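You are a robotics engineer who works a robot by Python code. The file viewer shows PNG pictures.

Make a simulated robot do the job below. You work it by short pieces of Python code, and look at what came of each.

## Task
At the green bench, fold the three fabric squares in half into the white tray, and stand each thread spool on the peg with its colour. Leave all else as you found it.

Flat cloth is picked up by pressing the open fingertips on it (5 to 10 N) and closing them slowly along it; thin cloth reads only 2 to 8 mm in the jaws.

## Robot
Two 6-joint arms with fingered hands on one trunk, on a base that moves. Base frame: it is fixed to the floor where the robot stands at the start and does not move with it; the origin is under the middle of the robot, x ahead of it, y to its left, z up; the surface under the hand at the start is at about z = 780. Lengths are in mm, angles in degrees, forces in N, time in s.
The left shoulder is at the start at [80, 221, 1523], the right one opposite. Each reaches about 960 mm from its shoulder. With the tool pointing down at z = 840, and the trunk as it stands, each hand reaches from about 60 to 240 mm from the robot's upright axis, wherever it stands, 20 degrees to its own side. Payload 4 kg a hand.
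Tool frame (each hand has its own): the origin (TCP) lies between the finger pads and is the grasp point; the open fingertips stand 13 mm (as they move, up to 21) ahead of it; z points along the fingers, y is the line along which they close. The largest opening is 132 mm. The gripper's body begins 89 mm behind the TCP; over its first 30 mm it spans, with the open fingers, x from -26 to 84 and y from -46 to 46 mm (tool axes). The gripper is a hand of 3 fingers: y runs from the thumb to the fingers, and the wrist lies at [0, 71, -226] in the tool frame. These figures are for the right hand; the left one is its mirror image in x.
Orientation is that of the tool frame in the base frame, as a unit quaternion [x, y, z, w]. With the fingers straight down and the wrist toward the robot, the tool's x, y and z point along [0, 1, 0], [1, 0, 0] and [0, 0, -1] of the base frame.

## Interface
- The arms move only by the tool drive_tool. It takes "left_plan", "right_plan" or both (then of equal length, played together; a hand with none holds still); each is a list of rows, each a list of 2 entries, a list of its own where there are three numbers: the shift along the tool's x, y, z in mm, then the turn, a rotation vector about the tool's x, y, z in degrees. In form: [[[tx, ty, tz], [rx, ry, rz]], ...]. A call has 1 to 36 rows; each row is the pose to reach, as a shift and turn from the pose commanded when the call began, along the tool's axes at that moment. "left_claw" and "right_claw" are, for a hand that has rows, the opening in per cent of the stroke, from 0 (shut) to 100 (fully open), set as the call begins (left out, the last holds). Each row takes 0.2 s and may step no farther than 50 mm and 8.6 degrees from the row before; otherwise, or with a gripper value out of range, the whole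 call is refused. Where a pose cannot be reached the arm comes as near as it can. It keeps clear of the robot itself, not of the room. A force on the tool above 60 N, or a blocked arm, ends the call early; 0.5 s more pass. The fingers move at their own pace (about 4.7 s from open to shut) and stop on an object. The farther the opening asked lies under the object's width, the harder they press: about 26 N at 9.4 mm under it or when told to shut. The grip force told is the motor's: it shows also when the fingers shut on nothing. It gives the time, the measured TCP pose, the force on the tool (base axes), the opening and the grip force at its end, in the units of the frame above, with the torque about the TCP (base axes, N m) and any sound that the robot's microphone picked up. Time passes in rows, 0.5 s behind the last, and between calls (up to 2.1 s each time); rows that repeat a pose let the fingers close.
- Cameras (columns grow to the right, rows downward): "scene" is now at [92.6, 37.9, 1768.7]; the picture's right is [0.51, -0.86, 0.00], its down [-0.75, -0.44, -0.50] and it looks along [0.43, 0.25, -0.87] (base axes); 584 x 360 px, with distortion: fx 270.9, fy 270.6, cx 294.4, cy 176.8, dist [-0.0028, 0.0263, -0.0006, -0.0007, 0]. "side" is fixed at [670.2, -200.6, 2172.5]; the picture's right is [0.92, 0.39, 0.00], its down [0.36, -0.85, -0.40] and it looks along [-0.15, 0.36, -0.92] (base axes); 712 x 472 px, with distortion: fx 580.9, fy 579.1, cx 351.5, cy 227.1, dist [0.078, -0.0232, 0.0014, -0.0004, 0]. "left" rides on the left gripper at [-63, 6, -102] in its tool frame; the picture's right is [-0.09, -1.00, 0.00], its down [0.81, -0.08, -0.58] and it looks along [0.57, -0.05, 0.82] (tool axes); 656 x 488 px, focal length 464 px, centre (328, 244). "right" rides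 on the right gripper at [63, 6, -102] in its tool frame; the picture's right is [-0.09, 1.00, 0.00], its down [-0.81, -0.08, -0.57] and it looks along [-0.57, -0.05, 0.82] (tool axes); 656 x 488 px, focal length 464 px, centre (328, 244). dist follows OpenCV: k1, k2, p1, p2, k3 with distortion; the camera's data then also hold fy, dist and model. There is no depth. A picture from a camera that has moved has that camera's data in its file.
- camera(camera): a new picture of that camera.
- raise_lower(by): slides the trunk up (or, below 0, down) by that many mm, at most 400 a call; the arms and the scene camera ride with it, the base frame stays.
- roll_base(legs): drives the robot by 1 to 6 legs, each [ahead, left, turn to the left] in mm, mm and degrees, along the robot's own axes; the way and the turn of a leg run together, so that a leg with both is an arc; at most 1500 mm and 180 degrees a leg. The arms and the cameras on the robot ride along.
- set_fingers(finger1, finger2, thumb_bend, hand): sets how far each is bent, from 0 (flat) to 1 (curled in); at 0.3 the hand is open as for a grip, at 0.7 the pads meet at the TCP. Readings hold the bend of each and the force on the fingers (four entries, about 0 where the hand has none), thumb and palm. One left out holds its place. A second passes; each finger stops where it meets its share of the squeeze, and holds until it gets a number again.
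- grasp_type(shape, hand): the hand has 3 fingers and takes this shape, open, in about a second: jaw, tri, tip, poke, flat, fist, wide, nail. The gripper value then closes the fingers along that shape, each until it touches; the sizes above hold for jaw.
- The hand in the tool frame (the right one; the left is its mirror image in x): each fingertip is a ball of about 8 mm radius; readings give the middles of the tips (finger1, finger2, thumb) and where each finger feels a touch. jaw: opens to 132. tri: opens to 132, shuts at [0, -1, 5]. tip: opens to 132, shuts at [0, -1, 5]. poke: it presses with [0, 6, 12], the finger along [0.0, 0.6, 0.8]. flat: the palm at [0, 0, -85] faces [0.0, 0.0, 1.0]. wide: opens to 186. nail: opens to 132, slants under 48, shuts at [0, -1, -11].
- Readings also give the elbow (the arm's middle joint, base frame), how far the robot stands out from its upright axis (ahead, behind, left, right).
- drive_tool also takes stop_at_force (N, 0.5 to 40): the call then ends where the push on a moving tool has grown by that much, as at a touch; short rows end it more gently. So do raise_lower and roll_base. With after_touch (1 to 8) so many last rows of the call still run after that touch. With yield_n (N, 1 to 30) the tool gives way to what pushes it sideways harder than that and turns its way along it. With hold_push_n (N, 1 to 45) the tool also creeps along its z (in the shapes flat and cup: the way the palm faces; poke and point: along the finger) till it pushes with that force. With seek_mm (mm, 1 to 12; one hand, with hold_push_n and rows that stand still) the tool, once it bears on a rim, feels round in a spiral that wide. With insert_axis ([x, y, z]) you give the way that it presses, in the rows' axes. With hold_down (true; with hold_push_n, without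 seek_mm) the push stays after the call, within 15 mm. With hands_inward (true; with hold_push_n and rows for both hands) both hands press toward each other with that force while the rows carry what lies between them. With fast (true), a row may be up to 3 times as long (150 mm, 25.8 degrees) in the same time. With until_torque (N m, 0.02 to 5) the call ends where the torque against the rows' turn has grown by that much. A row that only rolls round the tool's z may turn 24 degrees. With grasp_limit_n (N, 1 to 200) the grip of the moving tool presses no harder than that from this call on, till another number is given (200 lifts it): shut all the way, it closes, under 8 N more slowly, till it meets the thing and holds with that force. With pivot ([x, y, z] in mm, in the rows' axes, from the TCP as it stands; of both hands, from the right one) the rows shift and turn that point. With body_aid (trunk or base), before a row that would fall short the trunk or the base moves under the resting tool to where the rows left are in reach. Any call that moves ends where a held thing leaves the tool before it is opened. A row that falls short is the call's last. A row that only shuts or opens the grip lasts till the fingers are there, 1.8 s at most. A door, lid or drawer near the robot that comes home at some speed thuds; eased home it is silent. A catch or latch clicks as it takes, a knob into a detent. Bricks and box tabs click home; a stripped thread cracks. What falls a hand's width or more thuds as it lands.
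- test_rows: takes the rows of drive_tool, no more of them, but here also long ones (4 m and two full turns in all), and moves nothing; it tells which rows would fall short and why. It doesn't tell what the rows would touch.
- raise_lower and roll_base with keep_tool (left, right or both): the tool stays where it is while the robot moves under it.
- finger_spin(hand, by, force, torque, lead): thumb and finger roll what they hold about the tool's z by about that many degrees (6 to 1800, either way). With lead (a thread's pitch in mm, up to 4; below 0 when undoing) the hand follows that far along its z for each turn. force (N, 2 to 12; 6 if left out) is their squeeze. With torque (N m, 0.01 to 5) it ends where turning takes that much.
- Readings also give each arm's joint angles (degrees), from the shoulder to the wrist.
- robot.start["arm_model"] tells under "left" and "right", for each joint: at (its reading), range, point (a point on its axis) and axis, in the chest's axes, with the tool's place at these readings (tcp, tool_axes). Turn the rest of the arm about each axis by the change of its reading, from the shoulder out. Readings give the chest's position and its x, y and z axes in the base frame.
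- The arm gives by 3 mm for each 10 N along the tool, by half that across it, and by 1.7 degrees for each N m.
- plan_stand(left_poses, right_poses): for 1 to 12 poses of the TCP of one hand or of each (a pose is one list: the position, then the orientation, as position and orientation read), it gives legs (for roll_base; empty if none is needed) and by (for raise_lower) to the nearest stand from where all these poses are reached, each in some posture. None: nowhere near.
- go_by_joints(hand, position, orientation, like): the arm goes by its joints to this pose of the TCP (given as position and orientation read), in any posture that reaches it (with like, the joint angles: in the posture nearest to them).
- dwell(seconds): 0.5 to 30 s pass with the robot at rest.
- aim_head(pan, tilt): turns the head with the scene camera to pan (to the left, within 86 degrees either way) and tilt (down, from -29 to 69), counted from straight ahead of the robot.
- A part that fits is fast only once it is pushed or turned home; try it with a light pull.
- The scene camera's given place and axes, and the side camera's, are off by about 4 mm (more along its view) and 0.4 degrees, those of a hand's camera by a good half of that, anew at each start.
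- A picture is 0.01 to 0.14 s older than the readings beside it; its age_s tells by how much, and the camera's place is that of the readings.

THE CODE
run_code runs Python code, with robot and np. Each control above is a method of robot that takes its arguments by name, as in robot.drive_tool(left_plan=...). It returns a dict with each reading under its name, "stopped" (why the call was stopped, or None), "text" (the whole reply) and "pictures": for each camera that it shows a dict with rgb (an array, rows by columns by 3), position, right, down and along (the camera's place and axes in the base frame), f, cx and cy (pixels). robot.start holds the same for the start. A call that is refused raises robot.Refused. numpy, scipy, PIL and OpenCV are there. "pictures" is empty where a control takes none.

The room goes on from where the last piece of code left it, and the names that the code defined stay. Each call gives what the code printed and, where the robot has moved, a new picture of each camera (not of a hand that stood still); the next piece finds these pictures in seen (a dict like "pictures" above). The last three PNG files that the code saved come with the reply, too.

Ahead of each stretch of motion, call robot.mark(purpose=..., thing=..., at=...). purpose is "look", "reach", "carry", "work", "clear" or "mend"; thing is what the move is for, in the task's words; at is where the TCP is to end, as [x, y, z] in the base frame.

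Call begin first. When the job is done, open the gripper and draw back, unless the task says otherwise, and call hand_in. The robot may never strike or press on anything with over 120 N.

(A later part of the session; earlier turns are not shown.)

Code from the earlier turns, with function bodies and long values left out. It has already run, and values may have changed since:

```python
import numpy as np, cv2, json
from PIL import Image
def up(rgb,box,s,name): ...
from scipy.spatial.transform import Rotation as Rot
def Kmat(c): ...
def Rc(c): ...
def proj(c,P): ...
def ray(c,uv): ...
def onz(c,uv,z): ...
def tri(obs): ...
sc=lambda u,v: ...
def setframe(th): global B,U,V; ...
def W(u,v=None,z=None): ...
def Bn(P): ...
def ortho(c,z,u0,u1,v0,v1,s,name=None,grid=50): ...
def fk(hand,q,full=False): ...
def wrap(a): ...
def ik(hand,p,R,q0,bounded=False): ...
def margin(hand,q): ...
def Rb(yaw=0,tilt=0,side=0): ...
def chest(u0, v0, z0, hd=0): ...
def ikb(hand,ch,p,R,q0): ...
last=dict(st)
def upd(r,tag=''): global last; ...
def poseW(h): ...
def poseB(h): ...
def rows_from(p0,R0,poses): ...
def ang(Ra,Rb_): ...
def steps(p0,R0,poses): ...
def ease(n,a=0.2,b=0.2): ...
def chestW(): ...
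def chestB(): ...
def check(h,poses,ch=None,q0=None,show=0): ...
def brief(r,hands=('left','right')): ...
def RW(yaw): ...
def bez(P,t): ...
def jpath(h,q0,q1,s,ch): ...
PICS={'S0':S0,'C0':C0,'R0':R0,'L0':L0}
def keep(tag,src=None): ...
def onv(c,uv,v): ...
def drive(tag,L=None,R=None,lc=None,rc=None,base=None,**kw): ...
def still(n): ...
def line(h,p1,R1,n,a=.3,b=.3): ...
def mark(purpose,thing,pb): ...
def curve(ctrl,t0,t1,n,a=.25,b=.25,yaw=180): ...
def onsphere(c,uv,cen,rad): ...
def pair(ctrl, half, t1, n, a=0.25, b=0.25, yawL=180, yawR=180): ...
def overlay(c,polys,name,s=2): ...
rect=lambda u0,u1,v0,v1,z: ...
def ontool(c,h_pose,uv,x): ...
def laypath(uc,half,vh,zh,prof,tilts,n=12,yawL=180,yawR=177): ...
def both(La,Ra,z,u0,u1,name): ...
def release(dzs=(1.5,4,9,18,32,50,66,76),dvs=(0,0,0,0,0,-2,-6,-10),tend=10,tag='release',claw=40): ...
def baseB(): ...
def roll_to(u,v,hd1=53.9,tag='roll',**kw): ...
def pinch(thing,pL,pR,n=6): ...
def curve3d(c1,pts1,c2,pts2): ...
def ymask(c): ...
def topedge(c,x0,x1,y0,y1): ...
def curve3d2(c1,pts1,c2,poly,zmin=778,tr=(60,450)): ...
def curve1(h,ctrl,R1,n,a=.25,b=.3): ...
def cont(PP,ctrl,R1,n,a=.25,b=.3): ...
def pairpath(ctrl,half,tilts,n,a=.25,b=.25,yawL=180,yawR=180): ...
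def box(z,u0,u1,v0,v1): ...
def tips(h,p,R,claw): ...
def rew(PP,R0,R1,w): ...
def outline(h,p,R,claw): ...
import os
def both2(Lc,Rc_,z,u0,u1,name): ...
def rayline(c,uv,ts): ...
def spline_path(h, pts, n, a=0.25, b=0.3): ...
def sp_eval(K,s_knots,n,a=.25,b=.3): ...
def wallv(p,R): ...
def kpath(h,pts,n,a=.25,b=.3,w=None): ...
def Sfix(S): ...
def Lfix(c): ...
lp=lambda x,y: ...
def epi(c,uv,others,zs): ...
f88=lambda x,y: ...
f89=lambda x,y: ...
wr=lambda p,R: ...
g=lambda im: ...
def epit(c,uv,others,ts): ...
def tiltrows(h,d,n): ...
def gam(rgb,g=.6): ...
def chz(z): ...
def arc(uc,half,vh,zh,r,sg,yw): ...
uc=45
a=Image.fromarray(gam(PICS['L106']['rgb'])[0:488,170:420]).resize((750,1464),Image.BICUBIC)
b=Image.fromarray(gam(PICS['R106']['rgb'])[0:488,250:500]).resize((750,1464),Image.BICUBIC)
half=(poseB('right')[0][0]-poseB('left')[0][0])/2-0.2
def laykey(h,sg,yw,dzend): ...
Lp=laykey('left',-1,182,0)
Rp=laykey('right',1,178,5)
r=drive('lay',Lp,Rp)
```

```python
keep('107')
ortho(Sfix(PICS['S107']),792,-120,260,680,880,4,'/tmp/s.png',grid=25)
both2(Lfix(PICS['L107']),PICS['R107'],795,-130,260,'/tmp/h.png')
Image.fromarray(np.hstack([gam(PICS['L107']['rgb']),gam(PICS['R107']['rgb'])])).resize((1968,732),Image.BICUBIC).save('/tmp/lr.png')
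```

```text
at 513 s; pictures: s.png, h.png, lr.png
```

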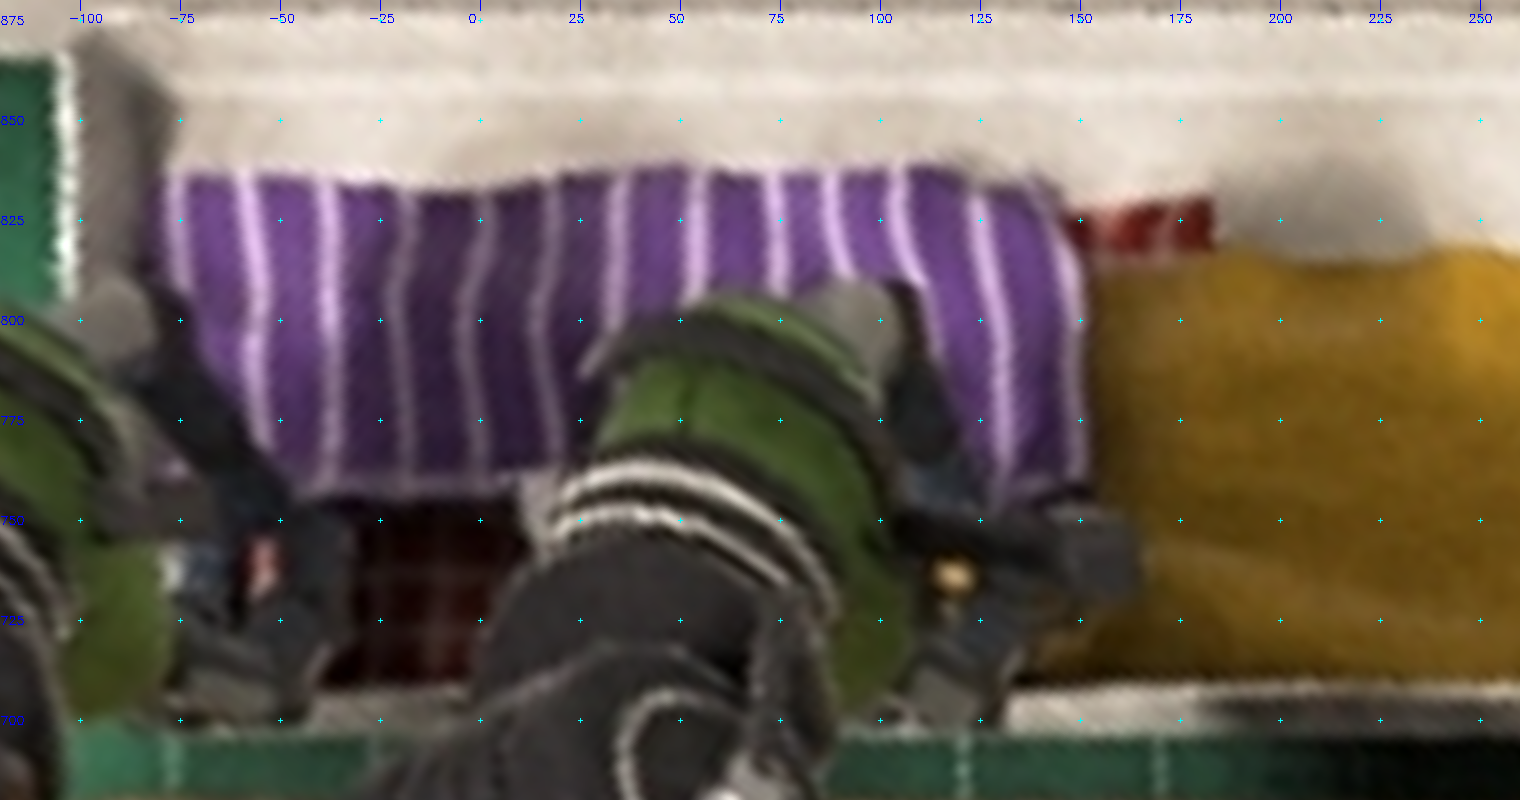

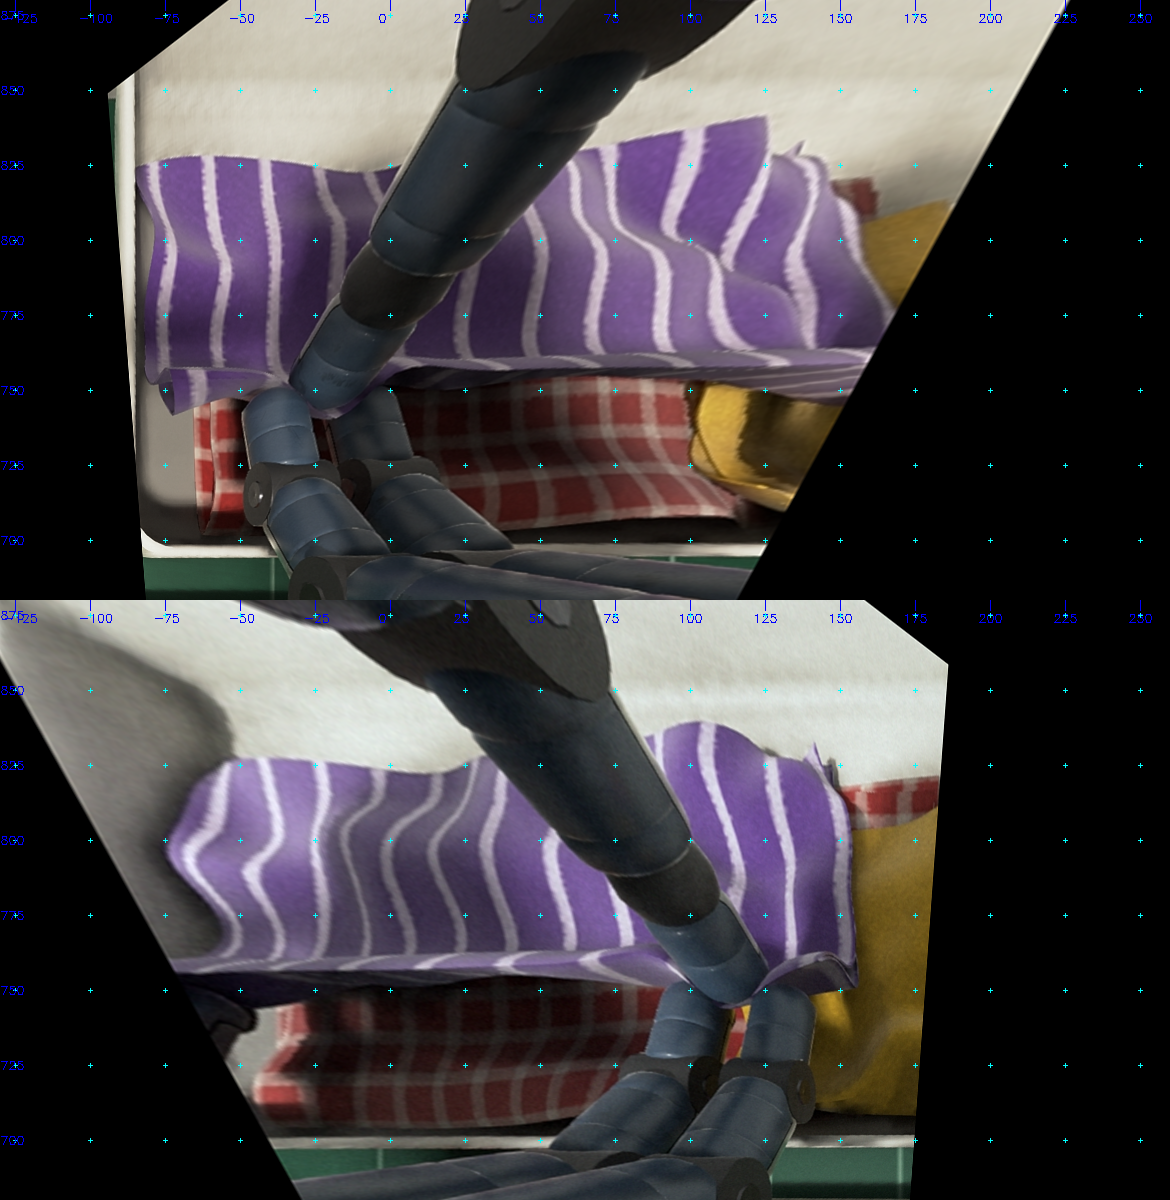

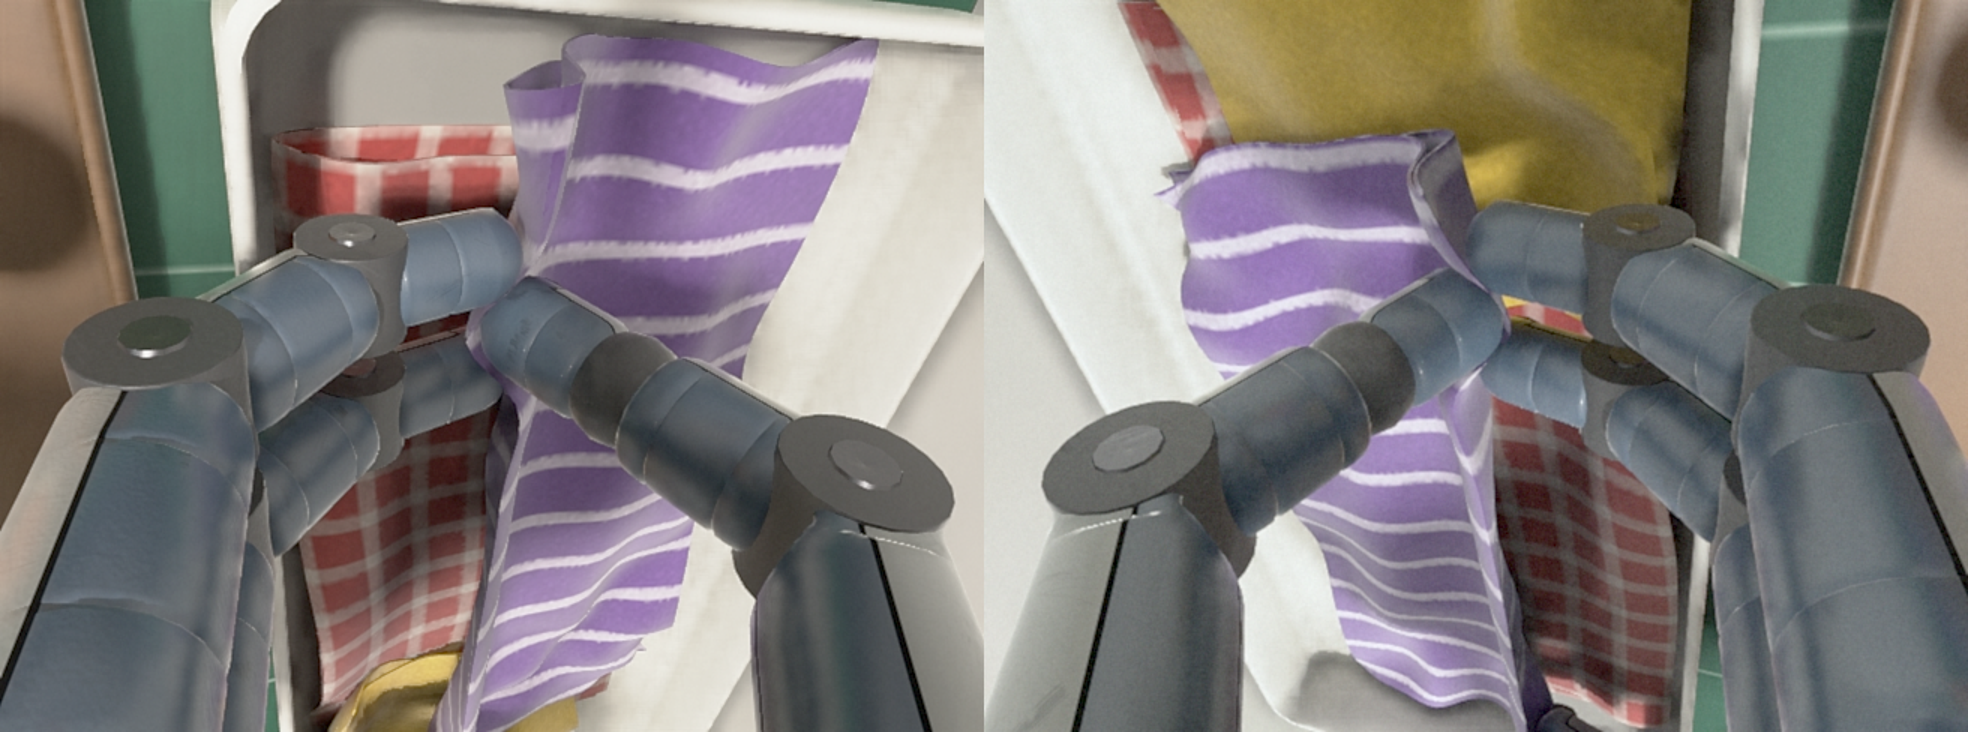

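```python
pl=poseB('left')[0];pr=poseB('right')[0]
mark('work','purple fabric square',pr+[0,-7,0])
r=drive('pull',line('left',pl+[0.3,-7,1],Rb(182,19),3,.3,.3),line('right',pr+[-0.3,-7,0],Rb(178,19),3,.3,.3));brief(r)
assert not r['stopped']
PP=release(dzs=(2,5.5,11,21,35,52,67,76),dvs=(0,0,0,-1,-3,-6,-9,-11))
PP['left']=[(p,Rot.from_euler('z',2,degrees=True).as_matrix()@R) for p,R in PP['left']]
mark('clear','purple fabric square',PP['right'][-1][0])
r=drive('release',PP['left'],PP['right'],36,36);brief(r)
```

```text
stopped: None t 514.7 base [42.6, -27.3, 53.8] chest z 1346.1
left [-41.2 730.8 822. ] z [ -0.  32. -95.] yaw -177.6 F [ 0.8  0.2 -1.3] w 7.2 grip 26.3 q [-14.6, 21.6, 0.0, 75.2, -21.9, -41.0, -153.9]
right [130.6 731.4 825.7] z [  0.  33. -94.] yaw 177.7 F [-1.6 -0.4 -0.4] w 8.1 grip 26.0 q [-16.2, 22.3, 0.0, 74.7, -23.4, -41.3, -151.8]
stopped: None t 516.9 base [42.6, -27.3, 53.8] chest z 1346.1
left [-41.7 719.1 897.7] z [ -0.  18. -98.] yaw -177.8 F [-0.1 -0.1 -0.6] w 47.1 grip 0.0 q [-14.0, 26.5, 0.0, 83.6, -14.0, -61.6, -162.5]
right [130.8 720.5 901.8] z [ -0.  17. -98.] yaw 176.7 F [ 0.2 -0.4 -0.7] w 46.5 grip 0.0 q [-15.7, 27.6, 0.0, 82.5, -15.8, -62.3, -159.8]
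at 517 s; pictures: scene, right, left, side
```

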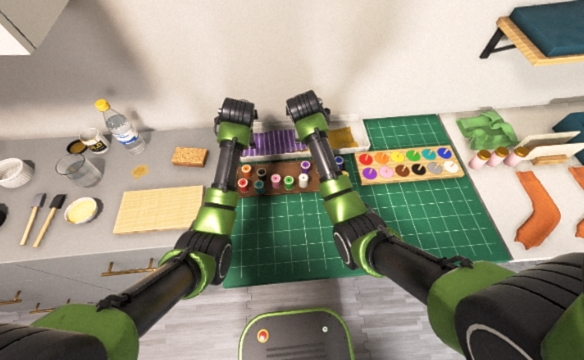

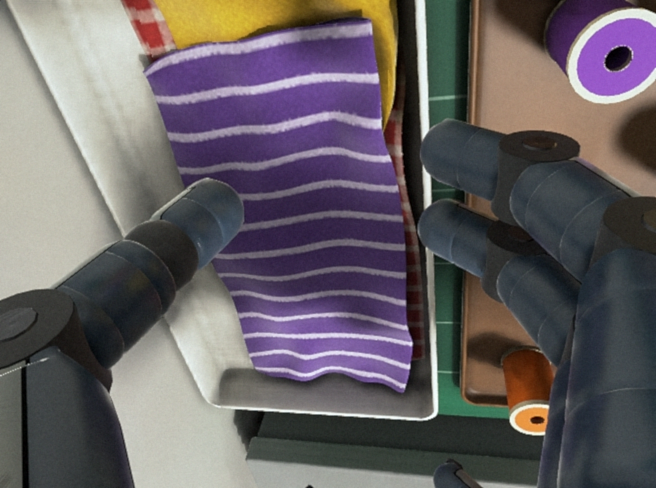

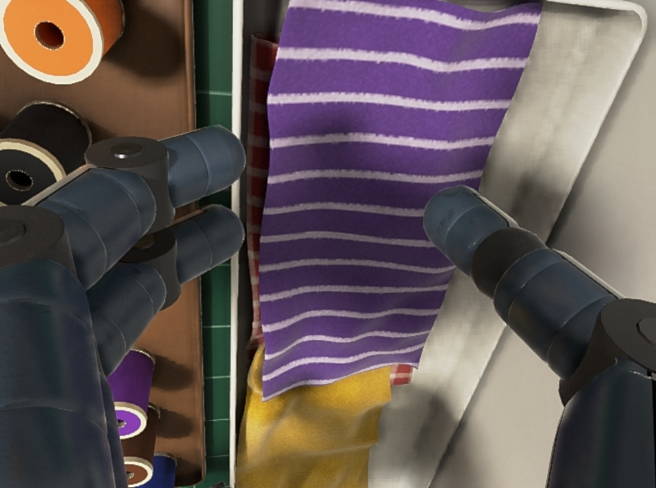

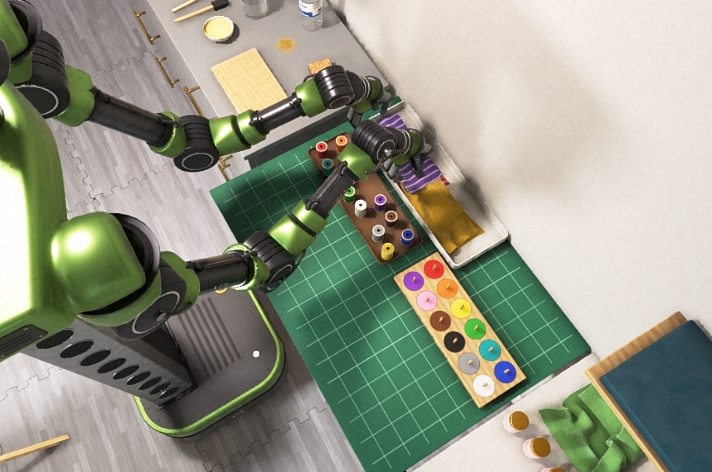

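```python
keep('108')
both2(Lfix(PICS['L108']),PICS['R108'],797,-130,260,'/tmp/h.png')
Image.fromarray(np.hstack([gam(PICS['L108']['rgb']),gam(PICS['R108']['rgb'])])).resize((1968,732),Image.BICUBIC).save('/tmp/lr.png')
```

```text
at 517 s; pictures: h.png, lr.png
```

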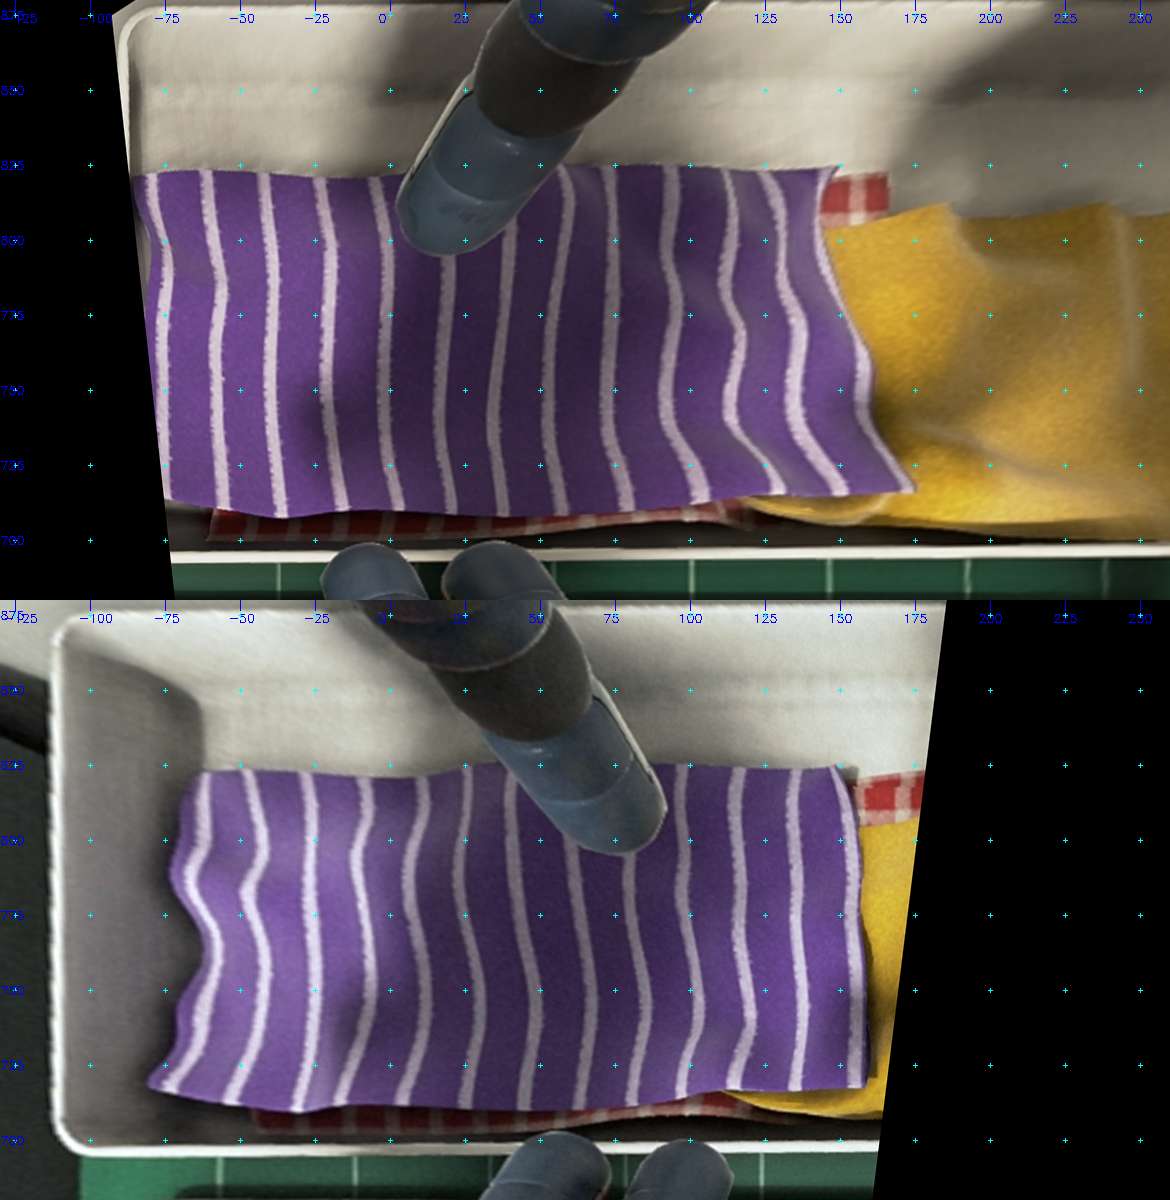

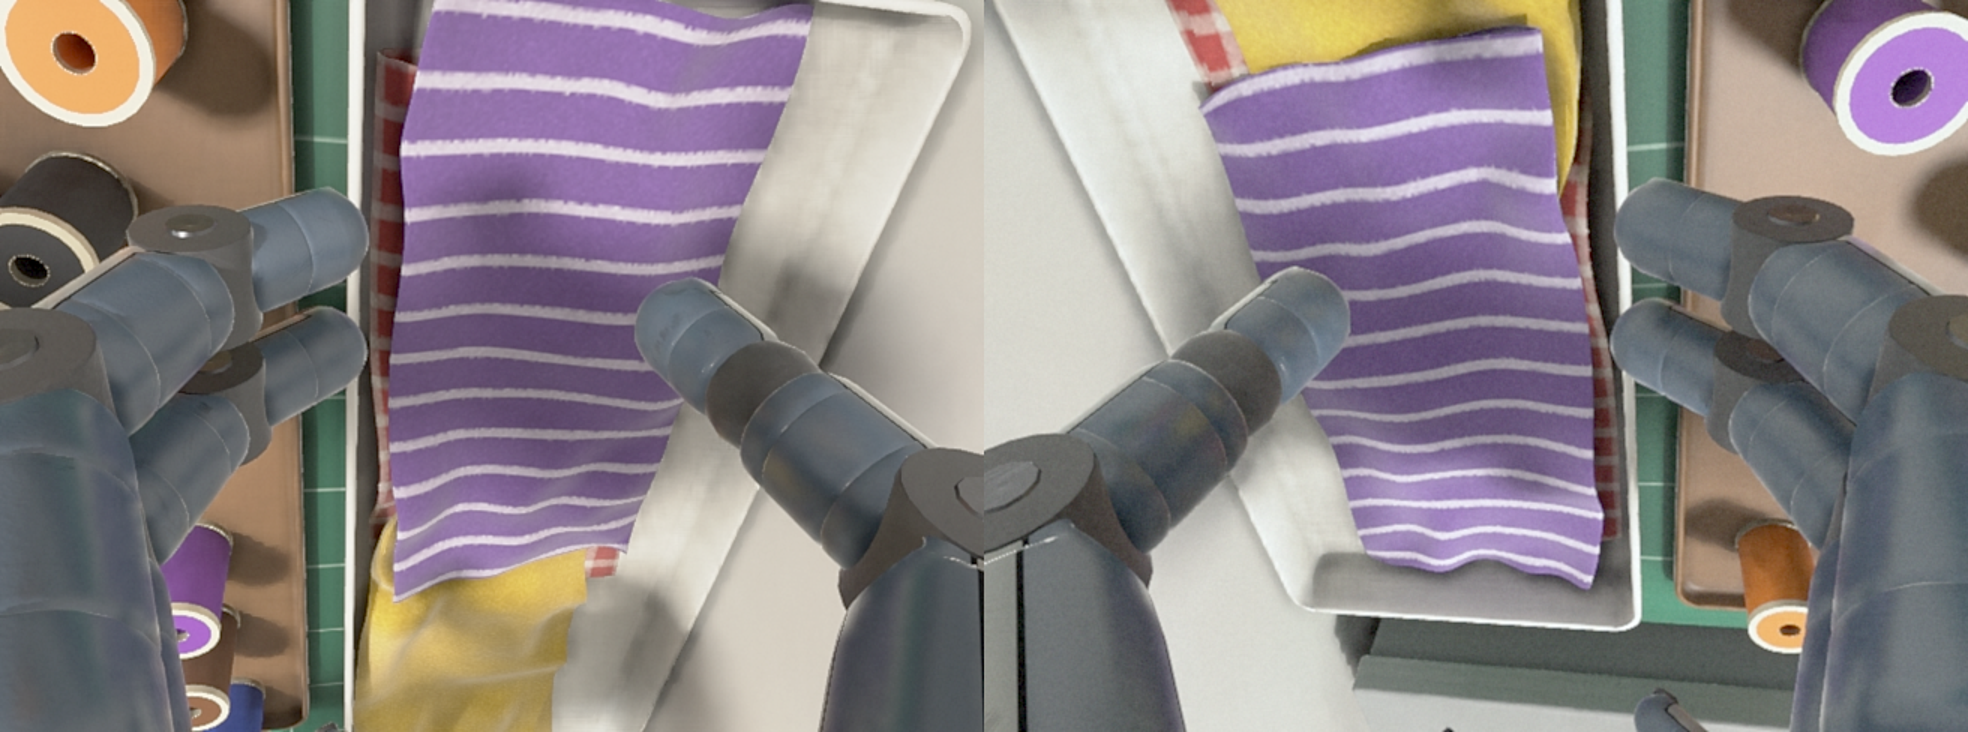

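```python
c=PICS['R108'];p0,R0=poseW('right')
def tool_on_x(c,p0,R0,px,x):
    o=R0.T@(c['position']-p0);d=R0.T@ray(c,px)[0];t=(x-o[0])/d[0];return o+t*d
print(last['right_fingertips'],last['right_gripper_width'])
for n,px,x in[('thumb tip',(216,208),0),('thumb j1',(160,254),0),('thumb j2',(20,345),0),('f1 tip',(448,152),12),('f1 j',(539,146),21),('f1 j',(537,178),12),('f1 j2',(650,212),22)]:
    print(n,np.round(tool_on_x(c,p0,R0,px,x),1))
SP0=dict(orange=(-70,640),red=(-78,585),black=(-17,621),teal=(-27,573),pink=(33,592),green=(72,580),purple=(134,638),white=(120,586),brown=(189,636),grey=(206,588),blue=(254,645),yellow=(258,582))
PG0={}
for i,n in enumerate('red orange yellow green teal blue'.split()): PG0[n]=(360+59*i,659)
for i,n in enumerate('purple pink brown black grey white'.split()): PG0[n]=(360+59*i,598)
def inview(c,p):
    P=W(p);q=proj(c,P)[0];d=(P-c['position'])@c['along']
    return d>20 and 15<q[0]<641 and 15<q[1]<473
for k,c in PICS.items():
    if k[0]=='R':
        s=[n for n,p in SP0.items() if inview(c,(*p,830))];g=[n for n,p in PG0.items() if inview(c,(*p,797))]
        if s or g: print(k,np.round(Bn(c['position'])),len(s),g)
```

```text
[[12.1, 32.1, 5.9], [-11.9, 31.8, 6.1], [-0.2, -33.1, 4.7]] 46.5
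thumb tip [  0.  -31.8  10.5]
thumb j1 [  0.  -41.6 -10. ]
thumb j2 [ -0.  -61.6 -37.9]
f1 tip [12.  31.4  8.4]
f1 j [ 21.   45.3 -11.7]
f1 j [12.  47.4 -8.9]
f1 j2 [ 22.   51.3 -40.5]
R1 [ 170.  412. 1178.] 7 []
R2 [169. 412. 978.] 2 []
R4 [ 178.  450. 1066.] 8 []
R11 [ 215.  679. 1004.] 6 []
R15 [ 446.  410. 1041.] 7 ['purple']
R16 [416. 357. 994.] 3 []
R17 [538. 359. 994.] 0 ['red', 'purple', 'pink']
R18 [538. 359. 994.] 0 ['red', 'purple', 'pink']
R19 [427. 402. 987.] 3 []
R22 [ 394.  415. 1077.] 9 []
R23 [ 416.  415. 1077.] 8 ['purple']
R28 [ 389.  299. 1110.] 7 []
R30 [388. 541. 912.] 1 ['purple']
R31 [392. 456. 953.] 2 []
R36 [ 400.  450. 1074.] 11 ['red', 'purple']
R39 [393. 701. 995.] 3 []
R62 [404. 715. 999.] 3 ['red']
R66 [264. 721. 995.] 2 []
R70 [ 361.  706. 1008.] 5 []
R71 [730. 394. 973.] 0 ['brown']
R73 [ 723.  427. 1079.] 0 ['red', 'orange', 'yellow', 'green', 'purple', 'pink', 'brown', 'black', 'grey', 'white']
R74 [ 209.  427. 1079.] 7 []
R75 [ 204.  732. 1029.] 8 []
R78 [207. 768. 982.] 1 []
R83 [248. 728. 999.] 1 []
R84 [ 250.  490. 1066.] 10 []
R85 [ 250.  490. 1067.] 10 []
R86 [ 199.  450. 1176.] 8 []
R87 [ 199.  450. 1176.] 8 []
R88 [ 153.  374. 1143.] 7 ['red', 'orange']
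R89 [ 153.  374. 1143.] 7 ['red', 'orange']
R90 [ 191.  392. 1146.] 7 []
R92 [184. 439. 958.] 3 []
R94 [213. 453. 922.] 1 []
R98 [ 206.  333. 1111.] 2 []
R99 [203. 387. 935.] 7 []
R100 [210. 425. 975.] 4 []
R104 [ 206.  460. 1064.] 8 []
R105 [ 206.  460. 1064.] 8 []
R108 [ 194.  694. 1000.] 4 []
at 517 s; pictures: none, as the robot has not moved
```

```python
def show(k,pts,z,s=1.5):
    c=PICS[k] if isinstance(k,str) else k;im=cv2.resize(gam(c['rgb'],.8),None,fx=s,fy=s,interpolation=cv2.INTER_CUBIC)
    for n,p in pts.items():
        q=(proj(c,W((*p[:2],z)))[0]+.5)*s-.5
        if abs(q).max()<3000: cv2.drawMarker(im,(int(round(q[0])),int(round(q[1]))),(0,255,255),cv2.MARKER_CROSS,9,1)
    if isinstance(k,str): cv2.putText(im,k,(5,20),0,.7,(255,255,0),2)
    return im
Image.fromarray(np.vstack([np.hstack([show('R104',SP0,830),show('R84',SP0,830)]),np.hstack([show('R36',SP0,830),show('R75',SP0,830)])])).save('/tmp/a.png')
Image.fromarray(np.vstack([np.hstack([show('R73',PG0,797),show('R17',PG0,797)]),np.hstack([show('R70',SP0,830),show('R99',SP0,830)])])).save('/tmp/b.png')
```

```text
at 517 s; pictures: a.png, b.png
```

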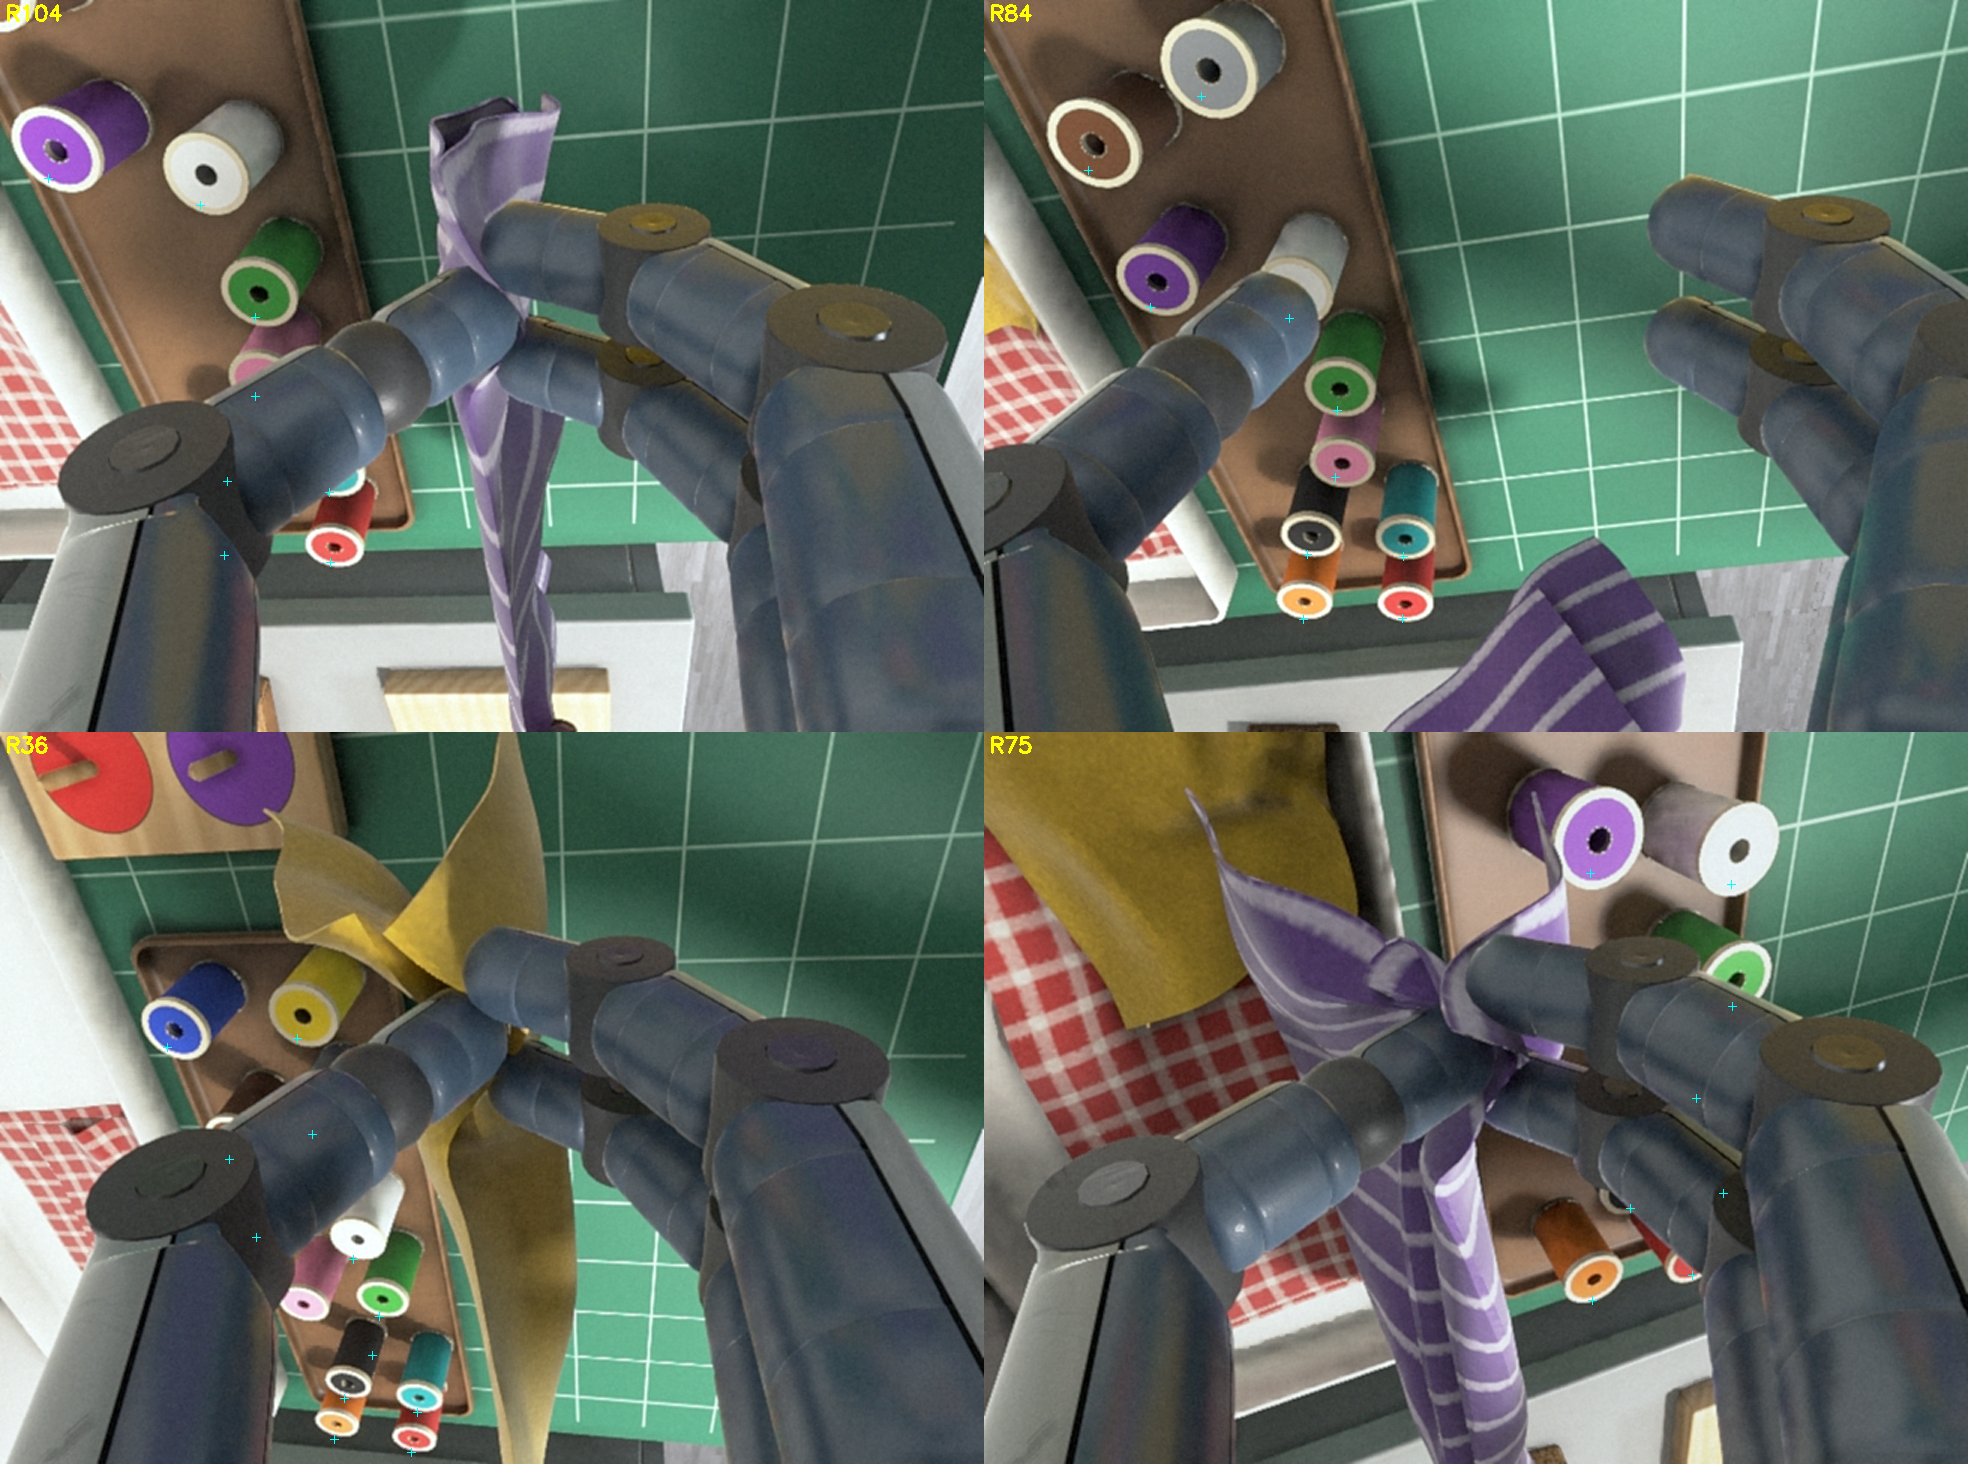

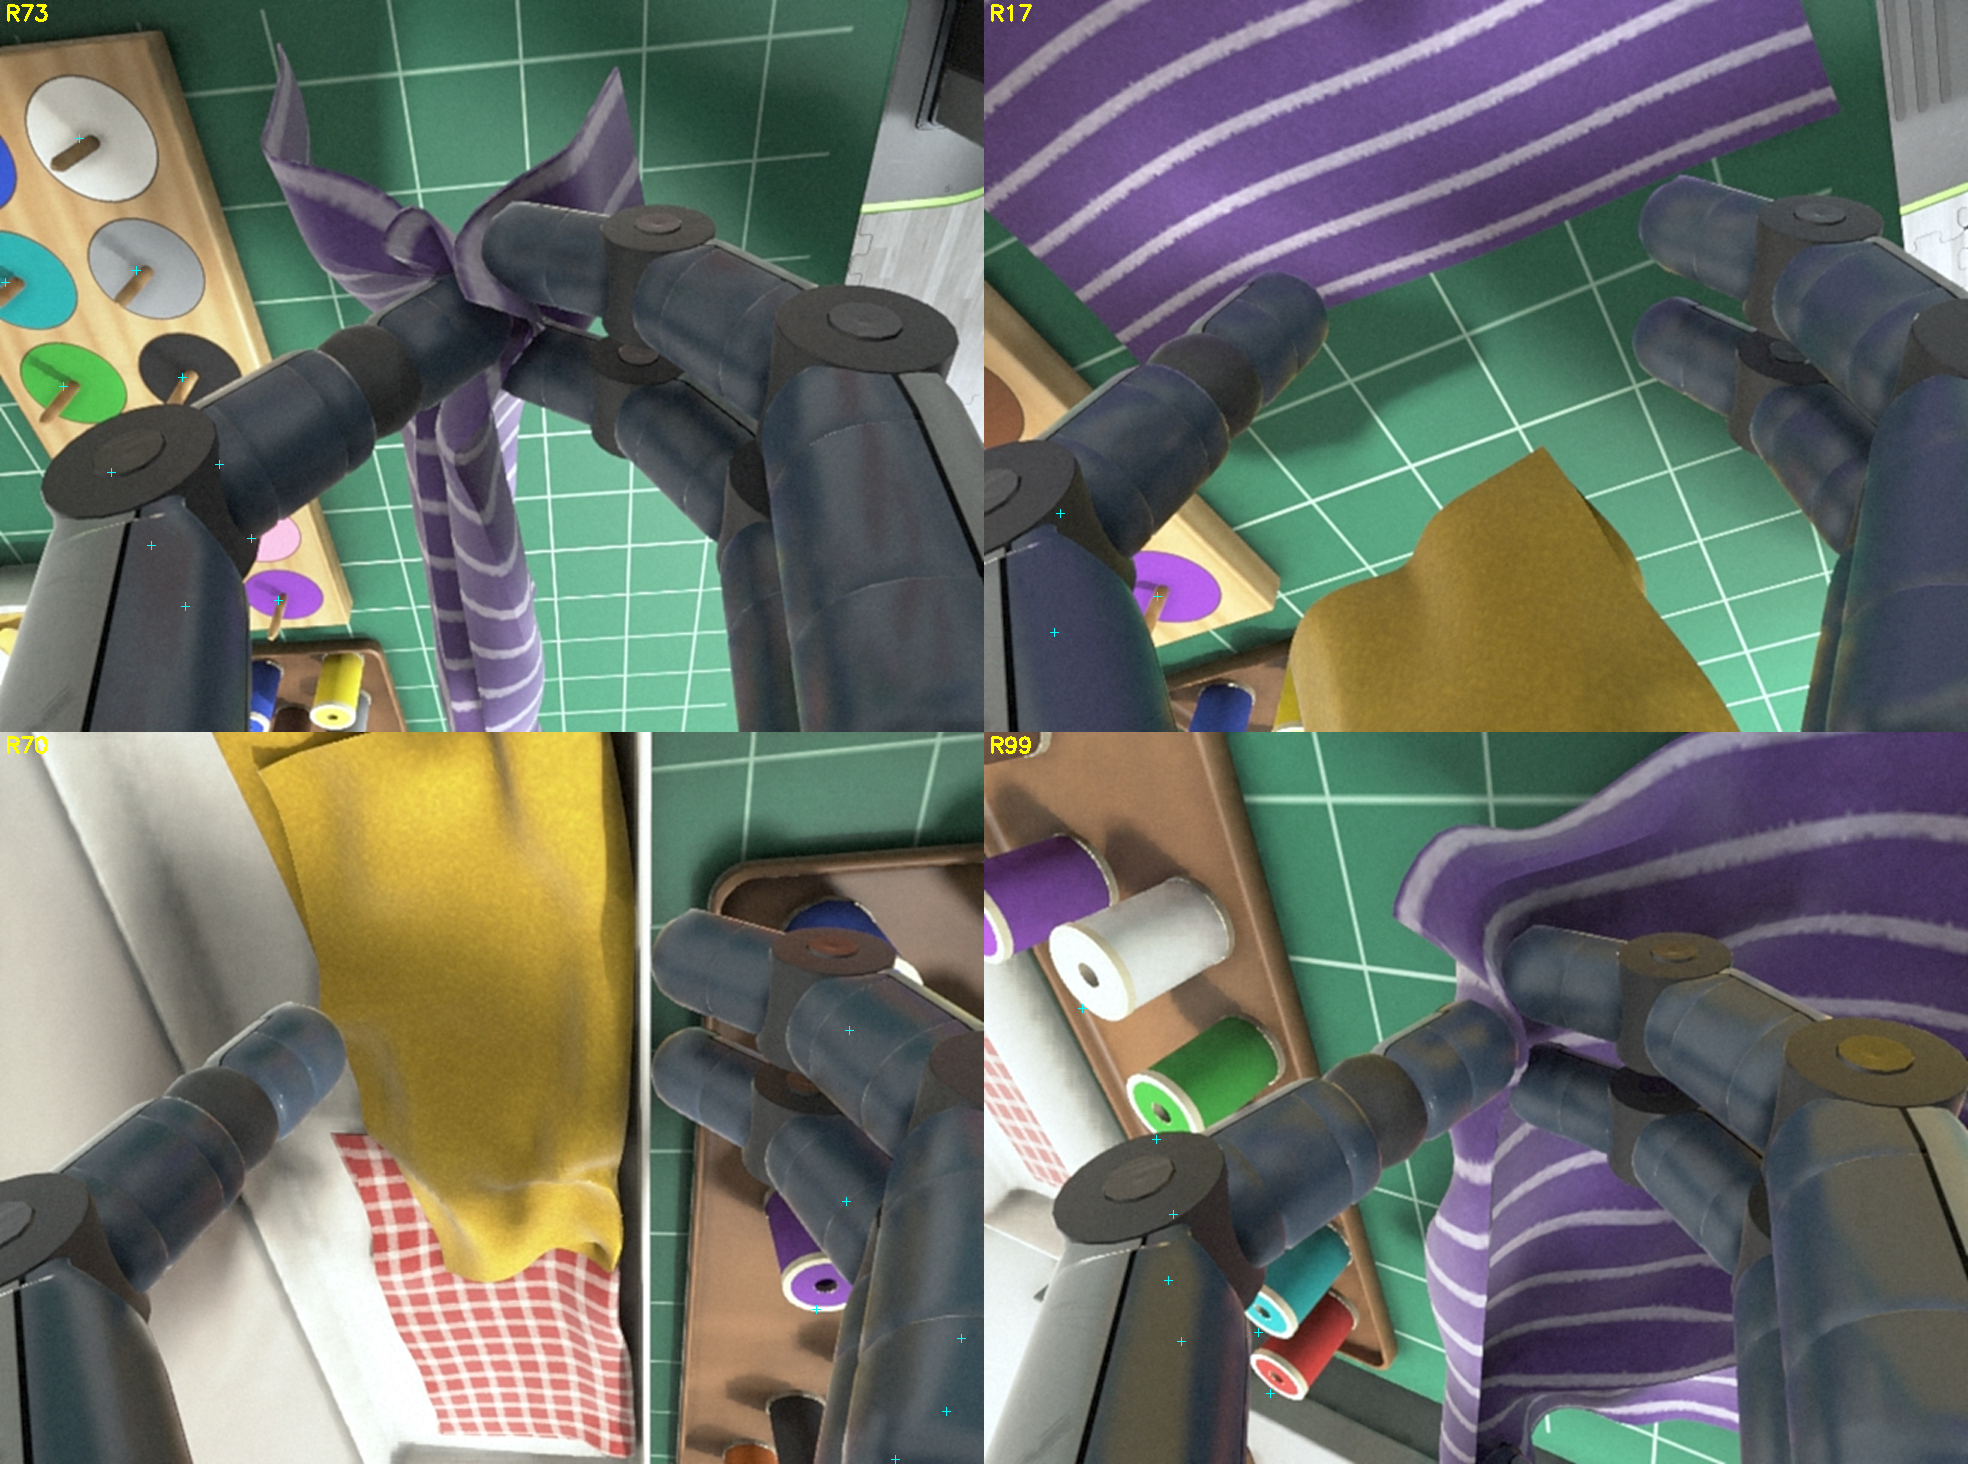

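```python
from scipy.optimize import least_squares
def s15(d): return {n:((x+.5)/1.5-.5,(y+.5)/1.5-.5) for n,(x,y) in d.items()}
OBS={'R104':s15(dict(purple=(56,149),white=(206,175),green=(259,293),red=(335,546))),
'R84':s15(dict(grey=(225,69),brown=(110,144),purple=(173,281),green=(355,388),pink=(358,463),black=(327,535),teal=(420,539),orange=(320,601),red=(420,604))),
'R75':s15(dict(purple=(615,107),white=(755,118),green=(754,247),orange=(609,547))),
'R99':s15(dict(white=(104,240),green=(177,379),teal=(281,581),red=(293,645))),
'R108':dict(purple=(618.5,58.5),orange=(536,420)),
'R36':s15(dict(blue=(174,297),yellow=(303,284),white=(357,507),green=(382,567),teal=(419,666),red=(414,706),orange=(337,691))),
'R73':s15(dict(yellow=(333,717)))}
NM=list(SP0)
def camadj(c,x):
    Rm=np.array([c['right'],c['down'],c['along']],float).T
    R2=Rm@Rot.from_rotvec(np.radians(x[:3])).as_matrix()
    d=dict(c);d['right'],d['down'],d['along']=R2.T;d['position']=np.array(c['position'])+Rm@x[3:6];return d
def res(x,use=OBS):
    o=[]
    for k,d in use.items():
        c=camadj(PICS[k],x[25:31])
        for n,px in d.items():
            i=NM.index(n);o+=list(proj(c,W((x[2*i],x[2*i+1],x[24])))[0]-px)
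    return np.r_[o,x[25:28]/.25,x[28:31]/2]
x0=np.r_[np.array([SP0[n] for n in NM],float).ravel(),825,np.zeros(6)]
f=least_squares(res,x0);x=f.x
print({n:tuple(np.round(x[2*i:2*i+2],1)) for i,n in enumerate(NM)});print(x[24:],np.round(f.fun,1))
for k,d in OBS.items(): print(k,{n:np.round(Bn(onz(PICS[k],[px],x[24])[0])[:2],1).tolist() for n,px in d.items()})
```

```text
{'orange': (np.float64(-61.7), np.float64(639.3)), 'red': (np.float64(-72.6), np.float64(583.8)), 'black': (np.float64(-9.5), np.float64(619.1)), 'teal': (np.float64(-20.7), np.float64(572.1)), 'pink': (np.float64(36.7), np.float64(589.9)), 'green': (np.float64(80.3), np.float64(578.7)), 'purple': (np.float64(142.0), np.float64(635.0)), 'white': (np.float64(129.3), np.float64(583.7)), 'brown': (np.float64(195.7), np.float64(633.8)), 'grey': (np.float64(212.6), np.float64(585.4)), 'blue': (np.float64(259.8), np.float64(642.7)), 'yellow': (np.float64(265.7), np.float64(579.9))}
[827.6  -0.3  -0.   -0.1  -1.3   0.1  -1.4] [-0.2  0.4 -0.3 -1.1 -0.  -0.7 -0.6  0.6 -0.  -0.   0.  -0.  -0.2 -0.3  0.6 -0.6  0.   0.  -0.   0.   1.   0.4 -0.1  0.   0.9 -0.6  0.2  0.8 -0.1  0.3 -1.2
  0.7  0.   0.4 -0.1  0.7  0.2  0.  -1.2 -0.2 -0.3 -0.3  0.2 -0.6  0.4 -0.4 -0.  -0.   0.2 -0.   0.6 -0.1  0.6 -0.4  0.3  0.2  0.2  0.5 -0.4  0.3 -0.3  0.
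 -1.2 -0.1 -0.4 -0.6  0.1 -0.7]
R104 {'purple': [143.3, 631.9], 'white': [129.8, 581.3], 'green': [81.4, 576.3], 'red': [-68.1, 580.4]}
R84 {'grey': [213.2, 583.2], 'brown': [196.6, 631.2], 'purple': [143.2, 632.2], 'green': [81.8, 576.9], 'pink': [39.2, 587.4], 'black': [-6.2, 616.3], 'teal': [-16.7, 570.5], 'orange': [-57.4, 635.9], 'red': [-68.9, 582.2]}
R75 {'purple': [143.0, 633.5], 'white': [130.1, 582.4], 'green': [81.5, 576.8], 'orange': [-58.5, 638.1]}
R99 {'white': [131.4, 578.9], 'green': [83.2, 574.2], 'teal': [-14.4, 566.3], 'red': [-64.9, 578.2]}
R108 {'purple': [142.2, 634.3], 'orange': [-58.7, 639.3]}
R36 {'blue': [261.8, 639.7], 'yellow': [267.5, 577.6], 'white': [132.9, 581.7], 'green': [84.3, 576.8], 'teal': [-13.7, 569.9], 'red': [-63.8, 581.1], 'orange': [-53.2, 635.0]}
R73 {'yellow': [273.0, 576.1]}
at 517 s; pictures: none, as the robot has not moved
```

```python
CADJ=x[25:31].copy();ZS=x[24]
SP={n:x[2*i:2*i+2].copy() for i,n in enumerate(NM)}
def RC(k): return camadj(PICS[k] if isinstance(k,str) else k,CADJ)
ortho(RC('R84'),ZS,170,240,560,660,8,'/tmp/t.png',grid=10);a=np.array(Image.open('/tmp/t.png'))
ortho(RC('R108'),ZS,110,180,580,680,8,'/tmp/t.png',grid=10);b=np.array(Image.open('/tmp/t.png'))
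Image.fromarray(np.hstack([a,b])).save('/tmp/a.png')
ortho(RC('R73'),797,310,710,550,710,4,'/tmp/t.png',grid=25);a=np.array(Image.open('/tmp/t.png'))
ortho(Sfix(PICS['S108']),797,310,710,550,710,4,'/tmp/t.png',grid=25);b=np.array(Image.open('/tmp/t.png'));os.remove('/tmp/t.png')
Image.fromarray(np.vstack([a,b])).save('/tmp/b.png')
up(gam(PICS['R73']['rgb'],.8),(0,30,170,300),5,'/tmp/c.png')
```

```text
at 517 s; pictures: a.png, b.png, c.png
```

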